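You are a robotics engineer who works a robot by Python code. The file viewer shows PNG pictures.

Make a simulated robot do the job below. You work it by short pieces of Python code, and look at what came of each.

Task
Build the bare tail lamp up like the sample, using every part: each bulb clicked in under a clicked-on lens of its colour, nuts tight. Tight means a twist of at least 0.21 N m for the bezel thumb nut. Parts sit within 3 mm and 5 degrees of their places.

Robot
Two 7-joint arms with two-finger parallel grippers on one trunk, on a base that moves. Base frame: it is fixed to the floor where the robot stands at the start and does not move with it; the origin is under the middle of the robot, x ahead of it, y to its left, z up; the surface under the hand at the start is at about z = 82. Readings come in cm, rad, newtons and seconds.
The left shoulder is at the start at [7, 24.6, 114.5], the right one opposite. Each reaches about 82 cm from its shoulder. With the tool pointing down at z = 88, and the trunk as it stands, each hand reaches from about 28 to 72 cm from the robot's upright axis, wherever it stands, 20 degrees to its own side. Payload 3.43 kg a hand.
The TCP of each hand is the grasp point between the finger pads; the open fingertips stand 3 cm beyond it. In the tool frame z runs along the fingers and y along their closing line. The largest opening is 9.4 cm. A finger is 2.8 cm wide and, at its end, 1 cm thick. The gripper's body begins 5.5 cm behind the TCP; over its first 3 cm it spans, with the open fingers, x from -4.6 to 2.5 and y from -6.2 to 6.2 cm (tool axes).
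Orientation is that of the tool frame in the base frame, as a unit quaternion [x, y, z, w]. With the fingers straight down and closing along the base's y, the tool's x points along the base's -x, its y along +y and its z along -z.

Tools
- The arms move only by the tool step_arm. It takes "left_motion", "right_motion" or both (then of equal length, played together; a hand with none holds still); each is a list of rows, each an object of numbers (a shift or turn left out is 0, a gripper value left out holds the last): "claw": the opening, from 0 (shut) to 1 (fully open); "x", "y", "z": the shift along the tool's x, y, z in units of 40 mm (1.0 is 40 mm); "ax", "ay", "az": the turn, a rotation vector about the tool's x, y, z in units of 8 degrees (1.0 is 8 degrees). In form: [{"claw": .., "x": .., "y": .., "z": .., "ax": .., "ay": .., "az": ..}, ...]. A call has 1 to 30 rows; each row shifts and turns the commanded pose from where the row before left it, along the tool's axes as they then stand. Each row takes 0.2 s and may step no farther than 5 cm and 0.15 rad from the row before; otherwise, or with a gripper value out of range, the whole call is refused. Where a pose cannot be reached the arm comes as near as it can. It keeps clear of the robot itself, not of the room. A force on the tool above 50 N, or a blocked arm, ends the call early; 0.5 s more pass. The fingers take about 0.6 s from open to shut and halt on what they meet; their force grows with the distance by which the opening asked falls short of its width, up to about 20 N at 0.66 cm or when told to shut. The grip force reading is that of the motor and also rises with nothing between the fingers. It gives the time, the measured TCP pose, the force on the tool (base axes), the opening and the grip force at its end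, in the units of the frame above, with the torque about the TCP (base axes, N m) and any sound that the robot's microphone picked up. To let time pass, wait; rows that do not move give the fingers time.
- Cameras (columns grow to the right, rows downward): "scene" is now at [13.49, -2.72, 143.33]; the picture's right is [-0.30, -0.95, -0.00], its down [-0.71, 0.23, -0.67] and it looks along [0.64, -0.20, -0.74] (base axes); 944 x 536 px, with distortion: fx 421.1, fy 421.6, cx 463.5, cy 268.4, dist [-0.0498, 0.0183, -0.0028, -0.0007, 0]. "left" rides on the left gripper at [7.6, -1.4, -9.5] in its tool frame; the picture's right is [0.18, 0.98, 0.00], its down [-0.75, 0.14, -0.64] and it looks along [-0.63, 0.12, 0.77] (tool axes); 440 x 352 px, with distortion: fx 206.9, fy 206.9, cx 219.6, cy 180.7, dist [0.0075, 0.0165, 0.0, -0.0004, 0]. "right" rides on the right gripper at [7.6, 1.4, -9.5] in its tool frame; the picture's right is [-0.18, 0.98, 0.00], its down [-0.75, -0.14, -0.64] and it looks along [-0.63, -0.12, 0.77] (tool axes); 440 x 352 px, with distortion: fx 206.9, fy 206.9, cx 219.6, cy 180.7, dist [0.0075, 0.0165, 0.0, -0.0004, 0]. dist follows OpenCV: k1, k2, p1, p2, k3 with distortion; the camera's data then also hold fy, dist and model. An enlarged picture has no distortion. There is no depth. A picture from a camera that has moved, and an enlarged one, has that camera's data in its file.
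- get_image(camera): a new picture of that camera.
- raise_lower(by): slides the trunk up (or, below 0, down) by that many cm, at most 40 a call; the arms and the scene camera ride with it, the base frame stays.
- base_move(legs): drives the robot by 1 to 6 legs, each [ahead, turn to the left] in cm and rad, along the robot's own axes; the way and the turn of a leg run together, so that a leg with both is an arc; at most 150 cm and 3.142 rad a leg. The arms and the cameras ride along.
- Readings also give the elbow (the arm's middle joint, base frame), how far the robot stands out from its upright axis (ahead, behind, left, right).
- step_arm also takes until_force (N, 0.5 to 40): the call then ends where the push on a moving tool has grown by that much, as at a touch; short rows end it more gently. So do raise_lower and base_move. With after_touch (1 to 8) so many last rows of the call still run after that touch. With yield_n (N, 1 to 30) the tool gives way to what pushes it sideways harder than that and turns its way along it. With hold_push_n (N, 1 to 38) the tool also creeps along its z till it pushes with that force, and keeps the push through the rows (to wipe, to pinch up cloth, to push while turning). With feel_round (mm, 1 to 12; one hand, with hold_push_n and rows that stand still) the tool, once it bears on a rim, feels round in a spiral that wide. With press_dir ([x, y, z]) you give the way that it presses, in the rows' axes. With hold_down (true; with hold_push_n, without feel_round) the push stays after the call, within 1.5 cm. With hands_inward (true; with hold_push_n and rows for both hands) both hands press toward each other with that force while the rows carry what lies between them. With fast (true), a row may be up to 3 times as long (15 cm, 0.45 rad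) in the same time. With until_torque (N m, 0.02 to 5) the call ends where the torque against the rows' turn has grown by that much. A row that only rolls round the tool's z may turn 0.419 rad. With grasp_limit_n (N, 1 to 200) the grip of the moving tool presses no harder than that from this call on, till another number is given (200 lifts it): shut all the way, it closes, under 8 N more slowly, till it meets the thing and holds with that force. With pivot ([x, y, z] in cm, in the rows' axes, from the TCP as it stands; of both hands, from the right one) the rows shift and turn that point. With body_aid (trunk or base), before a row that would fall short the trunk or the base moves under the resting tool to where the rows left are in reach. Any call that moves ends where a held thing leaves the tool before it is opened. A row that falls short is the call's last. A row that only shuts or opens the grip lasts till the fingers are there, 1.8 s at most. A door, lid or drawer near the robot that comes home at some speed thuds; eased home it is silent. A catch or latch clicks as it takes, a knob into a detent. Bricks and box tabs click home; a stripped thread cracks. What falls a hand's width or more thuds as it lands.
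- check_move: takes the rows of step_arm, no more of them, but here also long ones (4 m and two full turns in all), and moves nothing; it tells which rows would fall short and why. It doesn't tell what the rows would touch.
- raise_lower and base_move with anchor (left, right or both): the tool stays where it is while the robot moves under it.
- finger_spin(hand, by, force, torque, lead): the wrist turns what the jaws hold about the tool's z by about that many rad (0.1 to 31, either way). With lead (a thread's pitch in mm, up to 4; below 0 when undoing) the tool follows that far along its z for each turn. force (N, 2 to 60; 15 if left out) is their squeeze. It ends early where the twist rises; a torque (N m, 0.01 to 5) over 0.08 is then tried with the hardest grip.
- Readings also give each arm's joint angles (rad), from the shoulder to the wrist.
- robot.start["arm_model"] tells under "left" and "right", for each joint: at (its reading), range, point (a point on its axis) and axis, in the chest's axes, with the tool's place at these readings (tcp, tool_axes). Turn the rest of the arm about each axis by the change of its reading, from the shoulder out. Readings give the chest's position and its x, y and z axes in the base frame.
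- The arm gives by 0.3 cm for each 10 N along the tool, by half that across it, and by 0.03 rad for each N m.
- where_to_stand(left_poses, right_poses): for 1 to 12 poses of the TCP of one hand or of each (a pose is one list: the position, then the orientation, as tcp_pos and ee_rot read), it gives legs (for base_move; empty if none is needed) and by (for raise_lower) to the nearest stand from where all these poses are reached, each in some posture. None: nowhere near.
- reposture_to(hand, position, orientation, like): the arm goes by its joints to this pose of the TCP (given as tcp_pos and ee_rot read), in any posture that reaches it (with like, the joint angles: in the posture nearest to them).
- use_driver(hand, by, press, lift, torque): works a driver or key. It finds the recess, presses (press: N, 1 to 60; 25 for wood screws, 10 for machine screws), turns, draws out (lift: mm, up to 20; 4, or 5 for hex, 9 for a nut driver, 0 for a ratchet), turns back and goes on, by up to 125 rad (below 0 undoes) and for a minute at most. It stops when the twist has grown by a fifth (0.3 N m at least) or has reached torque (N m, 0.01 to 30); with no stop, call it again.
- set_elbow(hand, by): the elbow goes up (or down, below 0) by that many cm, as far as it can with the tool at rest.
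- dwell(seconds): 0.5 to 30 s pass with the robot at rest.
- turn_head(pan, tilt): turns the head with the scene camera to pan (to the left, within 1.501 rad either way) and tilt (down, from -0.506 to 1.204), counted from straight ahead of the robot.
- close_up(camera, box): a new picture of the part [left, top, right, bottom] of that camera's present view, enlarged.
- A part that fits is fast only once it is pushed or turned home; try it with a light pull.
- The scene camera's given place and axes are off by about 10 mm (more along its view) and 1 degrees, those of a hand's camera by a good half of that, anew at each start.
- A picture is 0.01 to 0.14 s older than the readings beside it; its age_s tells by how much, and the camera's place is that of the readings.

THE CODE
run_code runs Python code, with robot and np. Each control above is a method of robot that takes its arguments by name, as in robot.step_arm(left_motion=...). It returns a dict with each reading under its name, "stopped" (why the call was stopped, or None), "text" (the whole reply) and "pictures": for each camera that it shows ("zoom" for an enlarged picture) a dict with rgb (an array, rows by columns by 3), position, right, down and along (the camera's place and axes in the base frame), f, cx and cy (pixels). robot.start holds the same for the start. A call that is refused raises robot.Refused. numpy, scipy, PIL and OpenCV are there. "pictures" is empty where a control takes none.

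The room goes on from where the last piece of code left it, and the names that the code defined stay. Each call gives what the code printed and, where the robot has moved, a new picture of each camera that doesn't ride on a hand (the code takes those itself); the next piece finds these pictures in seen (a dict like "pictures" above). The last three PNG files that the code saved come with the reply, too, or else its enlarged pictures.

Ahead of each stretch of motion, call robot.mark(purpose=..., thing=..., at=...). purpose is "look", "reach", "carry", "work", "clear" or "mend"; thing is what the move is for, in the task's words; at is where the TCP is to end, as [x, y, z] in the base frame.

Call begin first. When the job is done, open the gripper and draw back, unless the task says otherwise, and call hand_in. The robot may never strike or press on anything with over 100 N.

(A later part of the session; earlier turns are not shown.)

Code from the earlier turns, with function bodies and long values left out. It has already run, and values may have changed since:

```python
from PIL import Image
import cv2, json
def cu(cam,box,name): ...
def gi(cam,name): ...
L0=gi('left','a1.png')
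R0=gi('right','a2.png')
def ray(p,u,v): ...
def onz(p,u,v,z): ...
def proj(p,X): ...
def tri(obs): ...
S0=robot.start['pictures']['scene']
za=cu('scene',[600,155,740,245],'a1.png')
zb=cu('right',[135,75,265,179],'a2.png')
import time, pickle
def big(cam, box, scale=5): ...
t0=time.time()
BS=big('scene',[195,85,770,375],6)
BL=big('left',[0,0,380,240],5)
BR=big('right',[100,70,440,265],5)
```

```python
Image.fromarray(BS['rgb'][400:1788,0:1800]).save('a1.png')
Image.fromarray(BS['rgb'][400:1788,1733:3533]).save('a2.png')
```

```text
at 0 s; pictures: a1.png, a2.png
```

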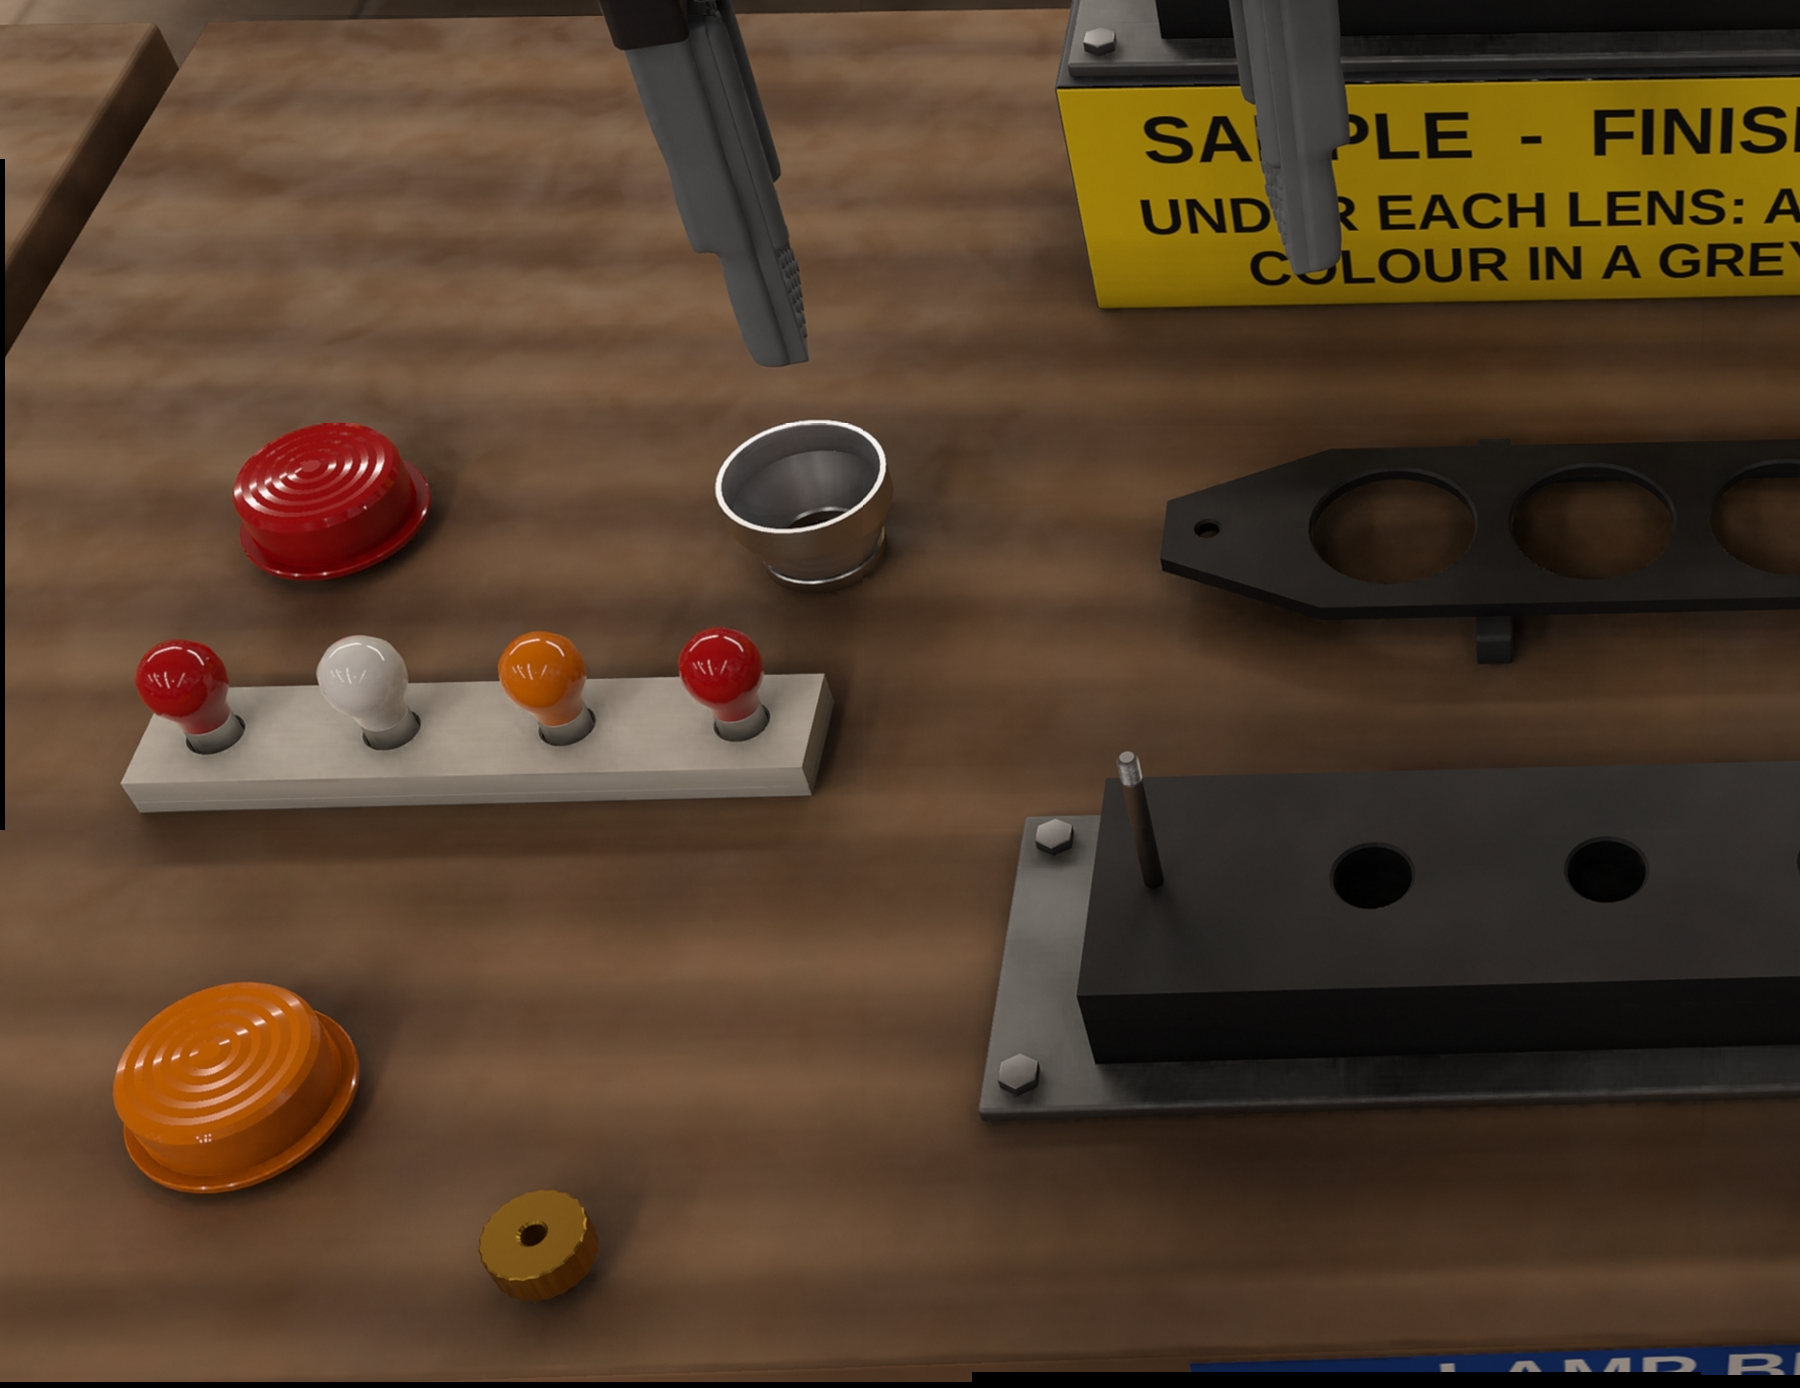

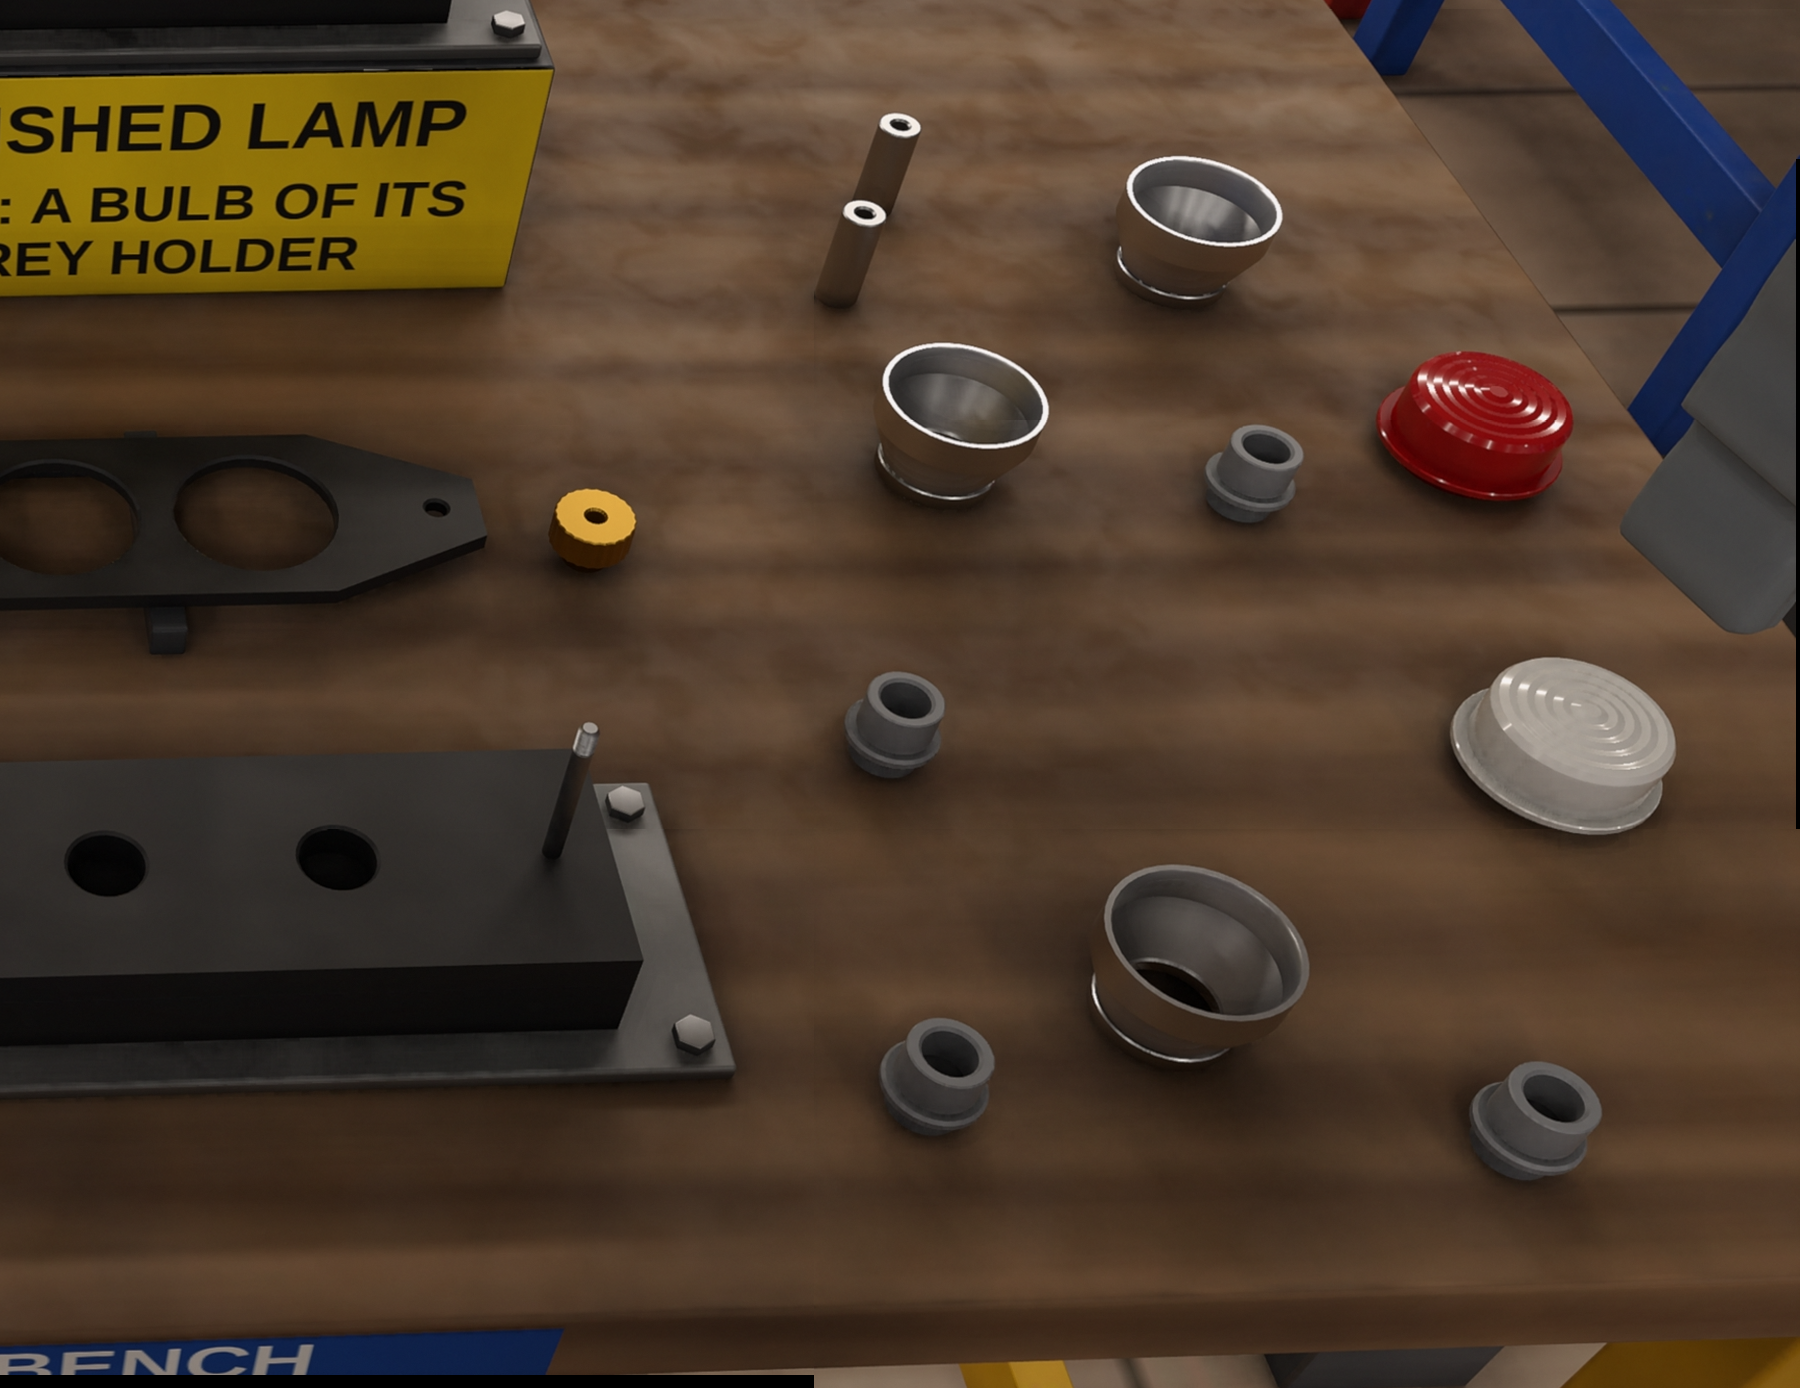

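```python
from scipy.optimize import least_squares
from scipy.spatial.transform import Rotation as Rot
Lh=lambda u,v:(u,v+400); Rh=lambda u,v:(u+1733,v+400)
OBS=[]  # (pic, name, u, v)
def add(p,d):
    for k,(u,v) in d.items(): OBS.append((p,k,u,v))
add(BS,dict(h1=Lh(1372.5,875.5),h2=Lh(1605.5,869.5),h3=Rh(106,863.5),h4=Rh(337,857.5),studL=Lh(1127,758),studR=Rh(589.5,729),
 bLF=Lh(1054,833),bLN=Lh(1018,1071),bRF=Rh(626,800),bRN=Rh(694,1031),nutL=Lh(533.5,1233),nutR=Rh(596,516),
 lensO=Lh(217,1049),lensR1=Lh(311,465),lensR2=Rh(1499,392),lensW=Rh(1590,707),
 reflL=Lh(802,475),reflA=Rh(1206,941),reflB=Rh(965,394),reflC=Rh(1204,200.5),
 hoA=Rh(950,1048),hoB=Rh(1555,1095),hoC=Rh(906,696),hoD=Rh(1267,444),spA=Rh(864,212),spB=Rh(900,125),
 bzL=Lh(1207,528),bzR=Rh(436,507),buR1=Lh(720.5,668),buO=Lh(542,672),buW=Lh(362,676),buR2=Lh(182,680),
 sgBL=Lh(1099,308),sgTL=Lh(1058,88),sgBR=Rh(504,286),sgTR=Rh(553,68),rkF=Lh(824,674),rkN=Lh(802,767)))
add(BL,dict(h4=(228,94),h3=(477,213),h2=(698,318),h1=(896,412),studL=(1061,549),bLN=(1211,398),bLF=(1105,603),nutL=(1578,410),lensO=(1678,656),
 reflL=(1158.5,935),buR1=(1268.5,811),bzR=(106,507),bzL=(916,804),sgBR=(37,721),sgBL=(926,999),sgTL=(905,1138),rkF=(1198,795)))
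add(BR,dict(hoB=(284,128),hoA=(716,204),hoC=(622,484),hoD=(300,645),reflA=(508.5,277),reflB=(495,691),reflC=(284,808),spA=(507.5,810),spB=(459,862),
 nutR=(752,626),bzR=(847,636),bRN=(859,250),bRF=(818,429),h2=(1397,405),h1=(1548,412),sgBR=(713,774),sgTR=(728,913)))
GROUP={'h':['h1','h2','h3','h4'],'stud':['studL','studR'],'b':['bLF','bLN','bRF','bRN'],'nut':['nutL','nutR'],'lens':['lensO','lensR1','lensR2','lensW'],
 'refl':['reflL','reflA','reflB','reflC'],'ho':['hoA','hoB','hoC','hoD'],'sp':['spA','spB'],'bz':['bzL','bzR'],'bu':['buR1','buO','buW','buR2'],'sgB':['sgBL','sgBR'],'sgT':['sgTL','sgTR'],'rk':['rkF','rkN']}
CAL={c:np.zeros(6) for c in ['scene','left','right']}
def cor(p,cal=None):
    e=(cal or CAL)[p['cam']]
    R=np.stack([p['right'],p['down'],p['along']],1)
    U,_,Vt=np.linalg.svd(R);R=U@Vt
    R2=R@Rot.from_rotvec(e[3:]).as_matrix()
    q=dict(p);q['position']=np.array(p['position'])+R@e[:3];q['right'],q['down'],q['along']=R2.T
    return q
def pj(p,X):
    X=np.atleast_2d(X)-p['position']
    z=X@p['along'];return np.stack([p['f']*(X@p['right'])/z+p['cx'],p['f']*(X@p['down'])/z+p['cy']],1)
def BA(extra=None,verbose=True):
    names=sorted({o[1] for o in OBS}); g={n:k for k,v in GROUP.items() for n in v}
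    gs=sorted({g.get(n,n) for n in names}); cams=['scene','left','right']
    x0=[np.concatenate([CAL[c] for c in cams])]
    init={}
    for n in names:
        ob=[(cor(p),u,v) for p,k,u,v in OBS if k==n]
        init[n]=tri(ob)[0] if len(ob)>1 else onz(*ob[0],84)
    x0+= [init[n][:2] for n in names]+[[np.mean([init[n][2] for n in names if g.get(n,n)==G])] for G in gs]
    x0=np.concatenate(x0)
    def un(x):
        cal={c:x[6*i:6*i+6] for i,c in enumerate(cams)}
        zz=dict(zip(gs,x[18+2*len(names):]))
        return cal,{n:np.array([x[18+2*i],x[19+2*i],zz[g.get(n,n)]]) for i,n in enumerate(names)}
    def res(x):
        cal,P=un(x);r=[];cache={}
        for p,k,u,v in OBS:
            if id(p) not in cache: cache[id(p)]=cor(p,cal)
            r+=list((pj(cache[id(p)],P[k])[0]-[u,v])/1.2)
        r+=list(cal['scene']/np.array([.6,.6,1,.012,.012,.012]))
        for c in ['left','right']: r+=list(cal[c]/np.array([.35,.35,.5,.007,.007,.007]))
        if extra: r+=list(extra(cal,P))
        return np.array(r)
    s=least_squares(res,x0,loss='soft_l1',f_scale=2)
    cal,P=un(s.x)
    if verbose:
        r=res(s.x)[:2*len(OBS)].reshape(-1,2)*1.2
        print('rms',np.sqrt((r**2).mean()),[(o[0]['cam'],o[1],e.round(1)) for o,e in zip(OBS,r) if np.linalg.norm(e)>2.5])
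        for c in cams: print(c,cal[c][:3],np.degrees(cal[c][3:]))
    return cal,P
cal,P=BA();CAL.update(cal)
for k,v in P.items(): print(k,v.round(2))
```

```text
rms 0.5296118966729482 [('right', 'hoA', array([1.5, 3.7]))]
scene [ 1.042  0.044 -1.623] [-0.387 -0.204 -0.864]
left [ 0.26  -0.081 -0.32 ] [-0.298 -0.378  0.087]
right [0.082 0.192 1.175] [ 0.687 -0.064  0.85 ]
bLF [65.16 -0.71 83.11]
bLN [56.56  1.56 83.11]
bRF [ 54.71 -40.55  83.11]
bRN [ 46.13 -38.29  83.11]
buO [73.84 13.66 85.92]
buR1 [72.43  8.28 85.92]
buR2 [76.68 24.44 85.92]
buW [75.27 19.06 85.92]
bzL [76.4  -7.7  83.99]
bzR [ 67.96 -39.93  83.99]
h1 [58.23 -9.54 86.19]
h2 [ 56.49 -16.16  86.19]
h3 [ 54.74 -22.79  86.19]
h4 [ 52.98 -29.42  86.19]
hoA [ 42.46 -43.99  84.89]
hoB [ 36.24 -59.46  84.89]
hoC [ 54.79 -50.1   84.89]
hoD [ 61.75 -68.89  84.89]
lensO [62.17 22.77 85.27]
lensR1 [86.85 21.28 85.27]
lensR2 [ 61.46 -78.26  85.27]
lensW [ 47.92 -70.51  85.27]
nutL [54.3  14.68 84.15]
nutR [ 65.86 -44.97  84.15]
reflA [ 43.2  -52.58  85.82]
reflB [ 66.3  -59.26  85.82]
reflC [ 73.59 -74.4   85.82]
reflL [80.93  5.13 85.82]
rkF [73.86  5.56 83.32]
rkN [69.95  6.57 83.32]
sgBL [91.46 -6.07 82.29]
sgBR [ 80.31 -48.79  82.29]
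sgTL [91.46 -6.1  92.18]
sgTR [ 80.33 -48.81  92.18]
spA [ 76.26 -61.1   86.13]
spB [ 80.82 -65.45  86.13]
studL [59.78 -3.39 91.75]
studR [ 51.33 -35.56  91.75]
at 0 s; pictures: none, as the robot has not moved
```

```python
def circ(c,z,r,n=90):
    t=np.linspace(0,2*np.pi,n,endpoint=False)
    return np.stack([c[0]+r*np.cos(t),c[1]+r*np.sin(t),np.full(n,z)],1)
def side(p,c,z0,z1,R,ppc=100,gain=1.0):
    # picture warped onto the upright plane through c that faces the camera
    q=cor(p);d=q['position'][:2]-np.array(c[:2]);d/=np.linalg.norm(d);s=np.array([-d[1],d[0]])
    a=np.arange(-R,R,1/ppc);z=np.arange(z1,z0,-1/ppc)
    A,Z=np.meshgrid(a,z)
    X=np.stack([c[0]+A*s[0],c[1]+A*s[1],Z],-1).reshape(-1,3)
    uv=pj(q,X).reshape(*A.shape,2).astype(np.float32)
    im=cv2.remap(p['rgb'],uv[...,0],uv[...,1],cv2.INTER_CUBIC)
    im=(255*(im/255.)**(1/gain)).astype(np.uint8)
    for k in np.arange(np.ceil(z0),z1,1):
        y=int((z1-k)*ppc);cv2.line(im,(0,y),(12,y),(0,255,0),1);cv2.putText(im,'%d'%k,(14,y+4),0,0.4,(0,255,0),1)
    for k in np.arange(-int(R),R,1):
        x=int((k+R)*ppc);cv2.line(im,(x,0),(x,12),(0,255,0),1)
    el=np.arctan2(q['position'][2]-c[2],np.linalg.norm(q['position'][:2]-c[:2]))
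    return im,np.tan(el)
def hcat(ims):
    h=max(i.shape[0] for i in ims)
    return np.concatenate([np.pad(i,((0,h-i.shape[0]),(0,4),(0,0))) for i in ims],1)
def vcat(ims):
    h=max(i.shape[1] for i in ims)
    return np.concatenate([np.pad(i,((0,4),(0,h-i.shape[1]),(0,0))) for i in ims],0)
def save(im,n): Image.fromarray(im).save(n)
o=[side(BS,P[n],80,88.5,R,gain=1.6) for n,R in [('hoD',2),('reflC',3.2),('lensR2',3.5)]]
print([x[1] for x in o]);save(hcat([x[0] for x in o]),'a1.png')
o=[side(BS,P[n],80,88.5,R,gain=1.6) for n,R in [('buR2',2),('spA',2),('nutR',2),('reflL',3)]]
print([x[1] for x in o]);save(hcat([x[0] for x in o]),'a2.png')
def top(p,c,z,R,ppc=100,gain=1.0,yaw=0):
    q=cor(p);a=np.arange(-R,R,1/ppc);A,B=np.meshgrid(a,a)
    cu_,su=np.cos(yaw),np.sin(yaw)
    X=np.stack([c[0]-B*cu_+A*su,c[1]-A*cu_-B*su,np.full(A.shape,z)],-1).reshape(-1,3)
    uv=pj(q,X).reshape(*A.shape,2).astype(np.float32)
    im=cv2.remap(p['rgb'],uv[...,0],uv[...,1],cv2.INTER_CUBIC)
    im=(255*(im/255.)**(1/gain)).astype(np.uint8)
    m=int(R*ppc);cv2.drawMarker(im,(m,m),(0,255,0),cv2.MARKER_CROSS,14,1)
    return im
save(hcat([top(BR,P['reflA'],P['reflA'][2],3,gain=2.2),top(BR,P['hoB'],P['hoB'][2],2,gain=2),top(BL,P['h3'],P['h3'][2],2,gain=2.5),top(BL,P['nutL'],P['nutL'][2],2,gain=1.6)]),'a3.png')
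```

```text
[np.float64(0.7252135071870737), np.float64(0.6247584172031082), np.float64(0.66051210876792)]
[np.float64(0.8331840588986825), np.float64(0.6763786760055088), np.float64(0.8879189393571729), np.float64(0.8463548274755025)]
at 0 s; pictures: a1.png, a2.png, a3.png
```

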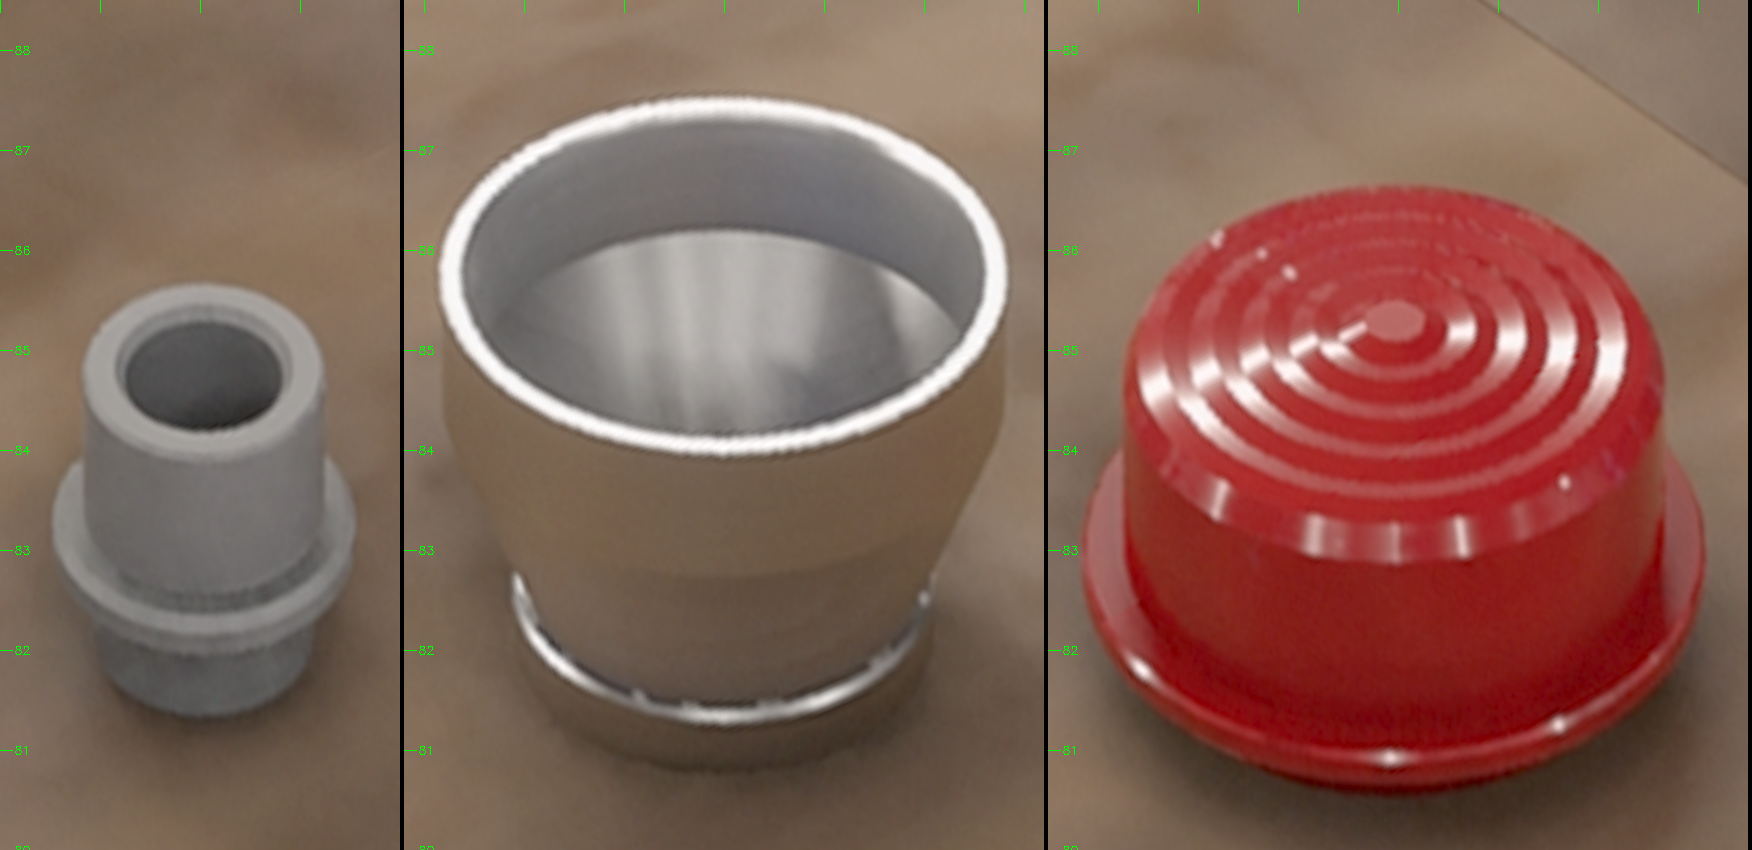

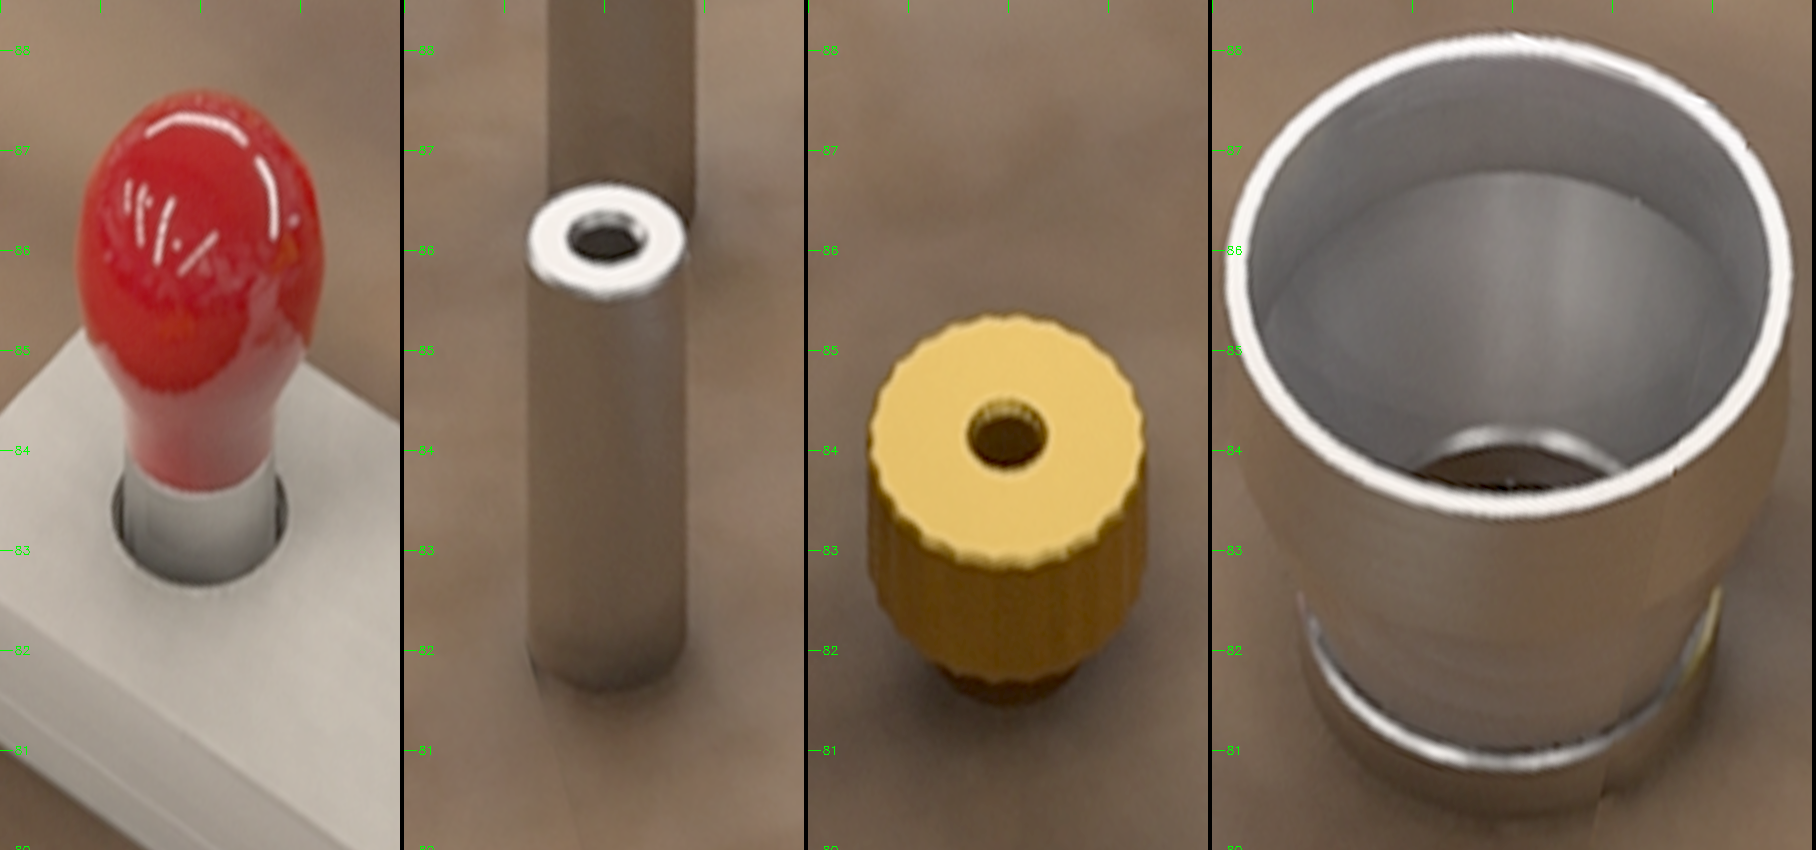

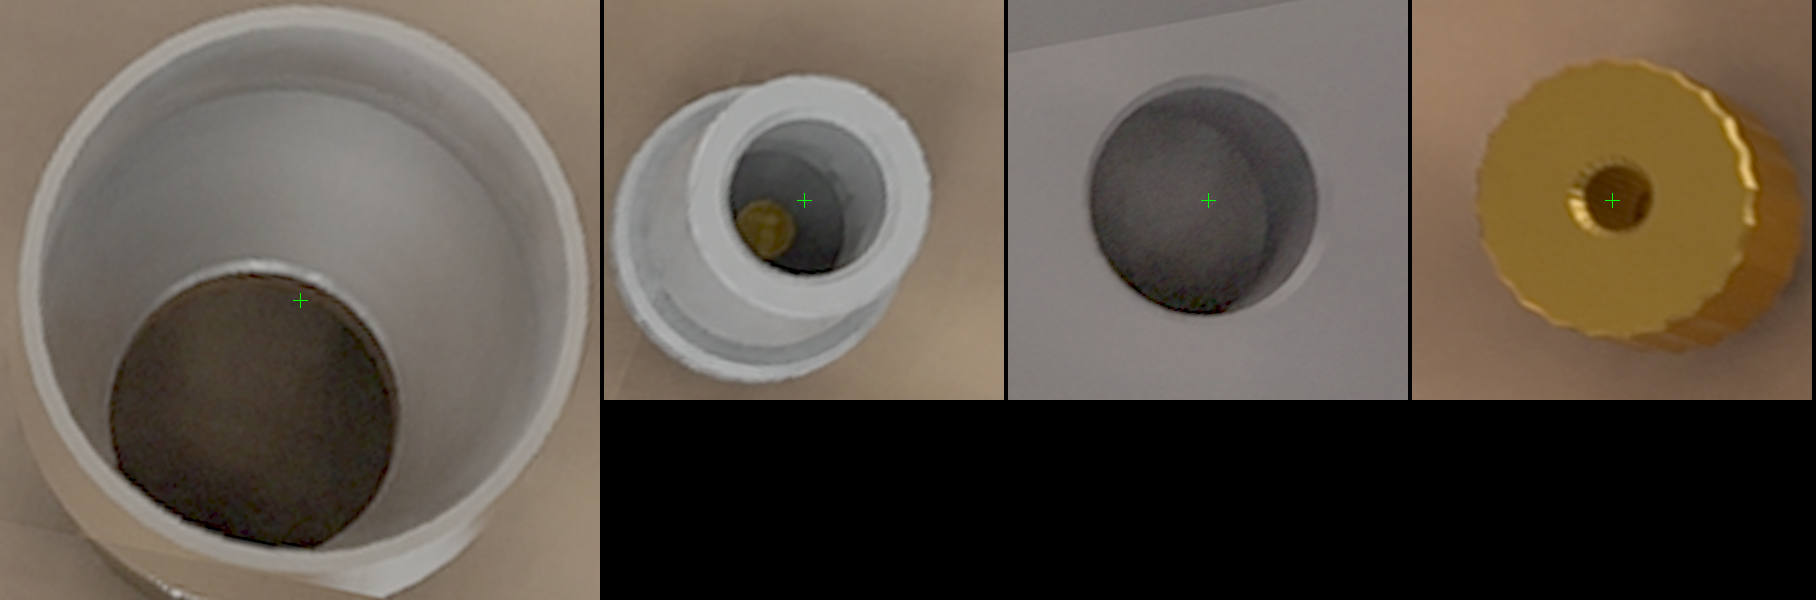

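```python
ax=P['h1'][:2]-P['h4'][:2]; YAW=np.arctan2(ax[1],ax[0])-np.pi/2; print(np.degrees(YAW))
U=np.array([np.cos(YAW),np.sin(YAW),0]);V=np.array([-np.sin(YAW),np.cos(YAW),0]);Z=np.array([0,0,1.])
uv=lambda X:np.array([X@U,X@V,X[2]])
for k,v in P.items(): print(k,uv(v).round(1),end='; ')
print()
S0['cam']='scene'
def corS(p):
    q=cor(p);return q
for px in [(100,378),(470,366),(838,350),(222,152),(693,147)]:
    print(px,uv(onz(cor(S0),*px,82.2)).round(1))
for px in [(287,490),(651,475),(272,462)]:
    print('leg',uv(onz(cor(S0),*px,0)).round(1))
for nm,px in dict(a=Lh(1328,450),b=Lh(1322,607),c=Rh(305,435),d=Rh(338,590),e=Lh(1168,502),f=Lh(1162,560),g=Lh(1310,528),h=Lh(1477,524)).items(): print(nm,uv(onz(cor(BS),*px,P['bzL'][2])).round(2))
def Rtool(yaw,tilt=0,tiltdir=None):
    # fingers down; yaw 0: tool x to base -x. tilt leans the fingertips toward the heading tiltdir
    R=Rot.from_euler('z',yaw).as_matrix()@np.diag([-1.,1,-1])
    if tilt:
        td=yaw if tiltdir is None else tiltdir
        R=Rot.from_rotvec(-tilt*np.array([-np.sin(td),np.cos(td),0])).as_matrix()@R
    return R
def pose(X,R): return [float(x) for x in X]+[float(x) for x in Rot.from_matrix(R).as_quat()]
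rp=[pose(P[n]+[0,0,1.5],Rtool(YAW)) for n in ['spB','reflC','lensR2','hoB','hoA']]+[pose(P[n]+[0,0,5],Rtool(YAW)) for n in ['h1','h4','studL']]
lp=[pose(P[n]+[0,0,1.5],Rtool(YAW)) for n in ['lensR1','nutL','reflL']]+[pose(P[n]+[0,0,5],Rtool(YAW)) for n in ['h1','h4']]
print(robot.where_to_stand(left_poses=lp,right_poses=rp))
```

```text
-14.793294910564732
bLF [63.2 16.  83.1]; bLN [54.3 16.  83.1]; bRF [ 63.3 -25.2  83.1]; bRN [ 54.4 -25.2  83.1]; buO [67.9 32.1 85.9]; buR1 [67.9 26.5 85.9]; buR2 [67.9 43.2 85.9]; buW [67.9 37.6 85.9]; bzL [75.8 12.1 84. ]; bzR [ 75.9 -21.3  84. ]; h1 [58.7  5.6 86.2]; h2 [58.7 -1.2 86.2]; h3 [58.7 -8.1 86.2]; h4 [ 58.7 -14.9  86.2]; hoA [ 52.3 -31.7  84.9]; hoB [ 50.2 -48.2  84.9]; hoC [ 65.8 -34.5  84.9]; hoD [ 77.3 -50.8  84.9]; lensO [54.3 37.9 85.3]; lensR1 [78.5 42.8 85.3]; lensR2 [ 79.4 -60.   85.3]; lensW [ 64.3 -55.9  85.3]; nutL [48.8 28.1 84.2]; nutR [ 75.2 -26.7  84.2]; reflA [ 55.2 -39.8  85.8]; reflB [ 79.2 -40.4  85.8]; reflC [ 90.1 -53.1  85.8]; reflL [76.9 25.6 85.8]; rkF [70.  24.2 83.3]; rkN [66.  24.2 83.3]; sgBL [90.  17.5 82.3]; sgBR [ 90.1 -26.7  82.3]; sgTL [90.  17.5 92.2]; sgTR [ 90.1 -26.7  92.2]; spA [ 89.3 -39.6  86.1]; spB [ 94.9 -42.6  86.1]; studL [58.7 12.  91.7]; studR [ 58.7 -21.3  91.7]; 
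(100, 378) [45.6 57.5 82.2]
(470, 366) [46.4 -3.  82.2]
(838, 350) [ 46.6 -67.4  82.2]
(222, 152) [111.   59.9  82.2]
(693, 147) [110.2 -67.1  82.2]
leg [48.7 53.3  0. ]
leg [ 49.  -63.7   0. ]
leg [57.5 60.2  0. ]
a [79.71  8.1  83.99]
b [71.94  7.94 83.99]
c [ 79.77 -17.21  83.99]
d [ 71.98 -17.23  83.99]
e [77.19 13.52 83.99]
f [74.33 13.47 83.99]
g [75.75  8.53 83.99]
h [75.78  2.8  83.99]
{'stopped': None, 'text': 'legs: None\nby: None', 'legs': None, 'by': None, 'pictures': {}}
at 0 s; pictures: scene
```

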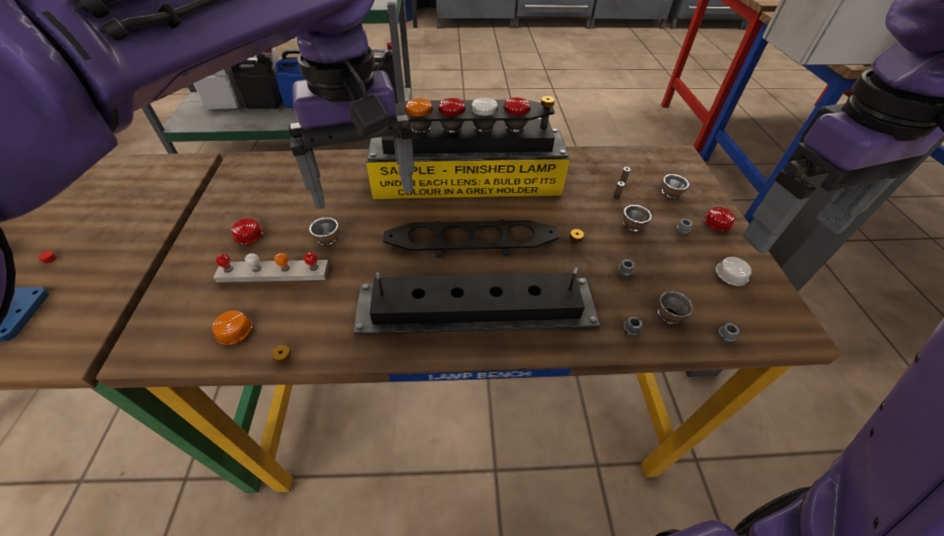

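```python
AM=robot.start['arm_model']
def FK(h,q):
    m=AM[h];T=np.eye(4);pts=[];axs=[]
    for i in range(7):
        a=np.array(m['axis'][i]);a/=np.linalg.norm(a);p=np.array(m['point'][i])
        pts.append(T[:3,:3]@p+T[:3,3]);axs.append(T[:3,:3]@a)
        R=Rot.from_rotvec(a*(q[i]-m['at'][i])).as_matrix();M=np.eye(4);M[:3,:3]=R;M[:3,3]=p-R@p;T=T@M
    R0=Rot.from_matrix(np.array(m['tool_axes']).T).as_matrix()
    return T[:3,:3]@np.array(m['tcp'])+T[:3,3],T[:3,:3]@R0,np.array(pts),np.array(axs)
def IK(h,X,R,q0,it=150,center=0.05):
    lo,hi=np.array(AM[h]['range']).T;q=np.array(q0,float);mid=(lo+hi)/2
    for k in range(it):
        x,r,pts,axs=FK(h,q)
        e=np.concatenate([(X-x)/30,Rot.from_matrix(R@r.T).as_rotvec()])
        J=np.concatenate([np.cross(axs,x-pts).T/30,axs.T])
        Ji=J.T@np.linalg.inv(J@J.T+1e-3*np.eye(6))
        s=(q-mid)/(hi-lo)*2
        dq=Ji@e+(np.eye(7)-Ji@J)@(-center*s**5*3)*(k<it-15)
        n=np.abs(dq).max()
        if n>0.3:dq*=0.3/n
        q=np.clip(q+dq,lo+0.02,hi-0.02)
        if n<1e-4:break
    x,r,pts,axs=FK(h,q)
    return q,np.linalg.norm(X-x),np.linalg.norm(Rot.from_matrix(R@r.T).as_rotvec()),pts
for nm,hand,n in [('spB','right','spB'),('reflC','right','reflC'),('lensR1','left','lensR1')]:
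    r=robot.where_to_stand(**{hand+'_poses':[pose(P[n]+[0,0,1.5],Rtool(YAW))]});print(nm,r['text'])
print(robot.where_to_stand(left_poses=[pose(P['lensR1']+[0,0,1.5],Rtool(YAW))],right_poses=[pose(P['spB']+[0,0,1.5],Rtool(YAW))])['text'])
print(robot.where_to_stand(right_poses=[pose(P['spB']+10*U+[0,0,1.5],Rtool(YAW))])['text'])
print(robot.where_to_stand(right_poses=[pose(P['spB']+20*U+[0,0,1.5],Rtool(YAW))])['text'])
print(uv(onz(cor(BS),*Lh(1000,1352),82.2)),uv(onz(cor(BS),*Rh(900,1305),82.2)),uv(onz(cor(BR),1020,3,82.2)),uv(onz(cor(BL),1500,225,82.2)))
```

```text
spB legs: [[0.0, -0.644], [37.5, 0.0], [0.0, 0.644]]
by: 0.0
reflC legs: [[0.0, -0.644], [37.5, 0.0], [0.0, 0.644]]
by: 0.0
lensR1 legs: [[30.0, 0.0]]
by: -10.0
legs: [[0.0, -0.197], [38.24, 0.0], [0.0, 0.197]]
by: 0.0
legs: [[0.0, -0.675], [48.02, 0.0], [0.0, 0.675]]
by: 0.0
legs: [[0.0, -0.895], [48.02, 0.0], [0.0, 1.419]]
by: -10.0
[45.832 15.521 82.2  ] [ 45.767 -29.075  82.2  ] [ 44.965 -21.086  82.2  ] [45.376 22.396 82.2  ]
at 0 s; pictures: scene
```

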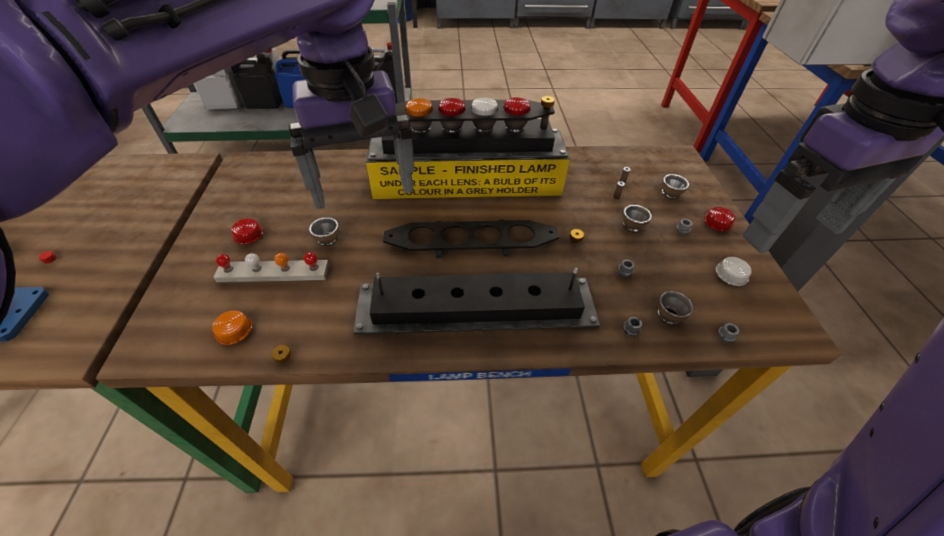

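```python
robot.mark(purpose='look',thing='the bench edge and the tail lamp',at=[33.3,-47.3,115.9])
r=robot.turn_head(pan=0.0,tilt=1.15);print(r['text'])
```

```text
t: 1.2
left_tcp_pos: [54.63, -3.85, 114.6]
left_ee_rot: [0.0, 1.0, 0.0, 0.0]
left_force: [0.0, 0.4, 0.4]
left_moment: [-0.03, 0.0, 0.04]
left_grip_width: 9.41
left_grip_force: 0.0
left_joint angles: [2.398, -0.244, 0.637, 0.908, 0.304, -1.808, 1.216]
left_elbow: [27.51, 15.96, 133.27]
right_tcp_pos: [33.26, -47.31, 115.84]
right_ee_rot: [0.0, 1.0, 0.0, -0.001]
right_force: [0.3, 0.0, 0.1]
right_moment: [0.01, 0.01, 0.02]
right_grip_width: 9.42
right_grip_force: 0.0
right_joint angles: [2.96, -0.213, -0.892, 1.943, 0.724, -1.499, -0.534]
right_elbow: [14.08, -20.73, 142.75]
trunk travel left (down, up): [-72.5, 11.5]
robot x, y, heading: [0.1, 0.01, -0.002]
stands out: [60.3, 27.2, 31.2, 53.5]
chest position: [-0.02, -0.02, 114.44]
chest axes: [[1.0, 0.0, -0.0002], [0.0, 1.0, 0.0002], [0.0002, -0.0002, 1.0]]
head pan, tilt: [-0.002, 1.15]
at 1 s; pictures: scene
```

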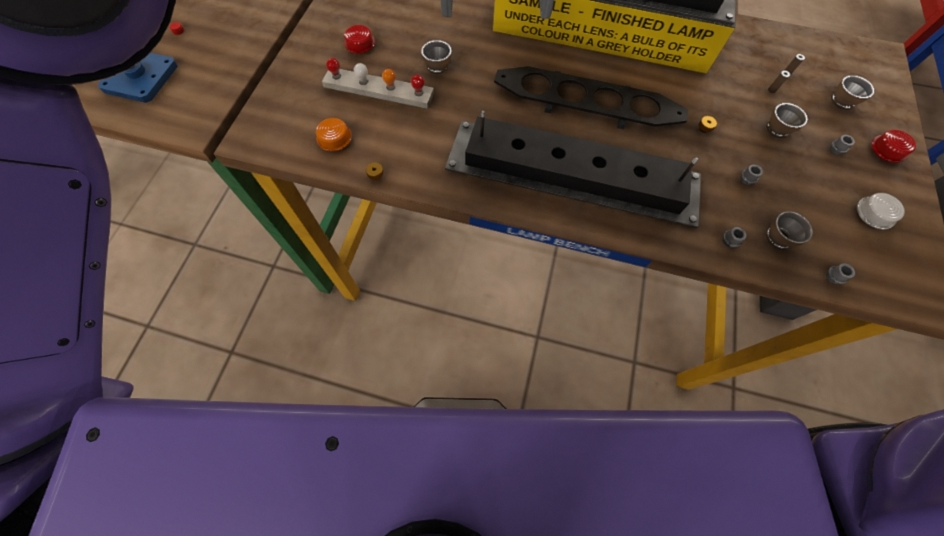

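```python
S1=seen['scene'];S1['cam']='scene';print({k:v for k,v in S1.items() if k!='rgb'})
print(onz(cor(S1),460,407,122),onz(cor(S1),460,407,82),onz(cor(S1),460,398,25))
print('post',uv(onz(cor(S0),703,372,0)))
m=AM['right'];
for e in [0.035,0.2,0.3,0.4,0.5,0.6]:
    q=np.array(m['at']);q[3]=e;x,r_,pts,_=FK('right',q);print(e,np.linalg.norm(pts[5]-pts[1]).round(1),end=';')
print()
def tochest(X,st):
    c=st[0]*U+st[1]*V+114.44*Z;Rz=Rot.from_euler('z',YAW+st[2]).as_matrix();return Rz.T@(X-c),Rz
def reach(h,X,st):
    x,_=tochest(X+[0,0,19],st);return np.linalg.norm(x-[7,24.6 if h=='left' else -24.6,0])
for st in [(24,-10,.17),(24,-8,.17),(25,-8,.17),(25,-6,.2),(25,-6,.258),(26,-8,.12),(26,-6,.17),(26,-4,.2)]:
    print(st,{n:round(reach(h,P[n]+[0,0,dz],st),1) for h,n,dz in [('right','spB',1),('right','reflC',1.5),('right','lensR2',1),('right','studL',2),('left','lensR1',1),('left','buR2',2),('left','h4',5)]},tochest(P['h1'],st)[0],tochest(P['h4'],st)[0],tochest(P['hoA'],st)[0])
```

```text
{'position': array([ 11.6 ,  -0.03, 140.89]), 'right': array([-0.002, -1.   , -0.   ]), 'down': array([-0.913,  0.002, -0.409]), 'along': array([ 0.409, -0.   , -0.913]), 'f': 421.1, 'cx': 463.5, 'cy': 268.4, 'fy': 421.6, 'dist': array([-0.05 ,  0.018, -0.003, -0.001,  0.   ]), 'model': 'radial', 'age_s': 0.045, 'cam': 'scene'}
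[ 12.819  -0.938 122.   ] [16.601 -0.675 82.   ] [24.333 -0.261 25.   ]
post [ 84.717 -96.079   0.   ]
0.035 62.5;0.2 62.7;0.3 62.6;0.4 62.3;0.5 61.9;0.6 61.4;
(24, -10, 0.17) {'spB': np.float64(61.1), 'reflC': np.float64(59.2), 'lensR2': np.float64(52.7), 'studL': np.float64(50.9), 'lensR1': np.float64(59.3), 'buR2': np.float64(50.2), 'h4': np.float64(44.3)} [ 36.878   9.537 -28.247] [ 33.4   -10.726 -28.247] [ 24.212 -26.166 -29.547]
(24, -8, 0.17) {'spB': np.float64(61.5), 'reflC': np.float64(59.9), 'lensR2': np.float64(53.7), 'studL': np.float64(49.1), 'lensR1': np.float64(58.4), 'buR2': np.float64(49.1), 'h4': np.float64(45.7)} [ 36.539   7.566 -28.247] [ 33.061 -12.697 -28.247] [ 23.873 -28.137 -29.547]
(25, -8, 0.17) {'spB': np.float64(60.5), 'reflC': np.float64(59.0), 'lensR2': np.float64(52.9), 'studL': np.float64(48.7), 'lensR1': np.float64(57.5), 'buR2': np.float64(48.3), 'h4': np.float64(45.0)} [ 35.554   7.735 -28.247] [ 32.076 -12.528 -28.247] [ 22.888 -27.968 -29.547]
(25, -6, 0.2) {'spB': np.float64(60.3), 'reflC': np.float64(59.3), 'lensR2': np.float64(53.7), 'studL': np.float64(46.3), 'lensR1': np.float64(57.3), 'buR2': np.float64(47.9), 'h4': np.float64(47.0)} [ 35.373   4.705 -28.247] [ 31.288 -15.444 -28.247] [ 21.641 -30.602 -29.547]
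(25, -6, 0.258) {'spB': np.float64(59.3), 'reflC': np.float64(58.4), 'lensR2': np.float64(53.1), 'studL': np.float64(45.0), 'lensR1': np.float64(58.6), 'buR2': np.float64(49.1), 'h4': np.float64(48.1)} [ 35.586   2.646 -28.247] [ 30.34  -17.232 -28.247] [ 19.831 -31.805 -29.547]
(26, -8, 0.12) {'spB': np.float64(60.6), 'reflC': np.float64(58.9), 'lensR2': np.float64(52.8), 'studL': np.float64(49.2), 'lensR1': np.float64(55.6), 'buR2': np.float64(46.5), 'h4': np.float64(43.3)} [ 34.13    9.622 -28.247] [ 31.669 -10.789 -28.247] [ 23.264 -26.67  -29.547]
(26, -6, 0.17) {'spB': np.float64(59.9), 'reflC': np.float64(58.9), 'lensR2': np.float64(53.2), 'studL': np.float64(46.4), 'lensR1': np.float64(55.8), 'buR2': np.float64(46.4), 'h4': np.float64(45.8)} [ 34.23    5.933 -28.247] [ 30.752 -14.33  -28.247] [ 21.564 -29.77  -29.547]
(26, -4, 0.2) {'spB': np.float64(59.9), 'reflC': np.float64(59.2), 'lensR2': np.float64(54.1), 'studL': np.float64(44.0), 'lensR1': np.float64(55.6), 'buR2': np.float64(46.1), 'h4': np.float64(47.9)} [ 33.995   2.943 -28.247] [ 29.911 -17.206 -28.247] [ 20.264 -32.364 -29.547]
at 1 s; pictures: none, as the robot has not moved
```

```python
STATE=r
def cur(h,s=None):
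    s=s or STATE
    return np.array(s[h+'_tcp_pos'],float),Rot.from_quat(s[h+'_ee_rot']).as_matrix()
def mkrows(X0,R0,poses,claws=None):
    rows=[];X,R=X0,R0
    for i,(X1,R1) in enumerate(poses):
        d=R.T@(X1-X)/4.0;a=np.degrees(Rot.from_matrix(R.T@R1).as_rotvec())/8
        row=dict(x=float(d[0]),y=float(d[1]),z=float(d[2]),ax=float(a[0]),ay=float(a[1]),az=float(a[2]))
        if claws is not None and claws[i] is not None: row['claw']=float(claws[i])
        rows.append(row);X,R=X1,R1
    return rows
def test(h,st,lst):
    ps=[]
    for X,yaw in lst:
        x,Rz=tochest(X,st);ps.append((x+[0,0,114.44],Rz.T@Rtool(YAW+np.radians(yaw))))
    try: return robot.check_move(**{h+'_motion':mkrows(*cur(h),ps)})['text']
    except robot.Refused as e: return str(e)
st=(26,-6,.17)
up=lambda n,dz:P[n]+[0,0,dz]
for yaw in [10,60,90]:
    print('R',yaw,test('right',st,[(up('hoA',10),yaw),(up('hoA',1.5),yaw),(up('hoA',14),yaw),(up('h1',12),yaw),(up('h1',3),yaw),(up('h1',12),yaw),(up('h4',12),yaw),(up('h4',3),yaw),(up('h4',12),yaw),(up('spB',10),yaw),(up('spB',1),yaw),(up('spB',12),yaw),(up('studL',7),yaw),(up('studL',-1),yaw)]))
    print('L',yaw,test('left',st,[(up('lensR1',12),-yaw),(up('lensR1',1),-yaw),(up('lensR1',12),-yaw),(up('h1',12),-yaw),(up('h1',5),-yaw),(up('h1',12),-yaw),(up('h4',12),-yaw),(up('h4',5),-yaw),(up('h4',12),-yaw),(up('nutL',12),-yaw),(up('nutL',1),-yaw)]))
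```

```text
R 10 right hand would fall short: row 1, 2, 3, 4, 5, 6, 7, 8, 9, 10, 13 (row 1: the arm would meet the robot's body; short by 23.8 cm and 0.0 rad; another posture of the arm reaches the last pose; with body_aid the robot looks for a place from which the rows are in reach)
L 10 left hand would fall short: row 10, 11 (row 10: joint 4 at its end (1 is at the shoulder); short by 17.1 cm and 0.0 rad; the last pose is in reach with the trunk moved by 5.0 cm; with body_aid the robot looks for a place from which the rows are in reach)
R 60 right hand would fall short: row 1, 2, 3, 4, 5, 6, 7, 8, 9, 10, 13 (row 1: the arm would meet the robot's body; short by 23.8 cm and 0.716 rad; another posture of the arm reaches the last pose; with body_aid the robot looks for a place from which the rows are in reach)
L 60 left hand would fall short: row 10, 11 (row 10: joint 4 at its end (1 is at the shoulder); short by 17.1 cm and 0.0 rad; the last pose is in reach with the trunk moved by 5.0 cm; with body_aid the robot looks for a place from which the rows are in reach)
R 90 right hand would fall short: row 1, 2, 3, 4, 5, 6, 7, 8, 9, 10, 13 (row 1: the arm would meet the robot's body; short by 23.8 cm and 1.117 rad; another posture of the arm reaches the last pose; with body_aid the robot looks for a place from which the rows are in reach)
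L 90 left hand would fall short: row 10, 11 (row 10: joint 4 at its end (1 is at the shoulder); short by 17.3 cm and 0.0 rad; the last pose is in reach with the trunk moved by 5.0 cm; with body_aid the robot looks for a place from which the rows are in reach)
at 1 s; pictures: scene
```

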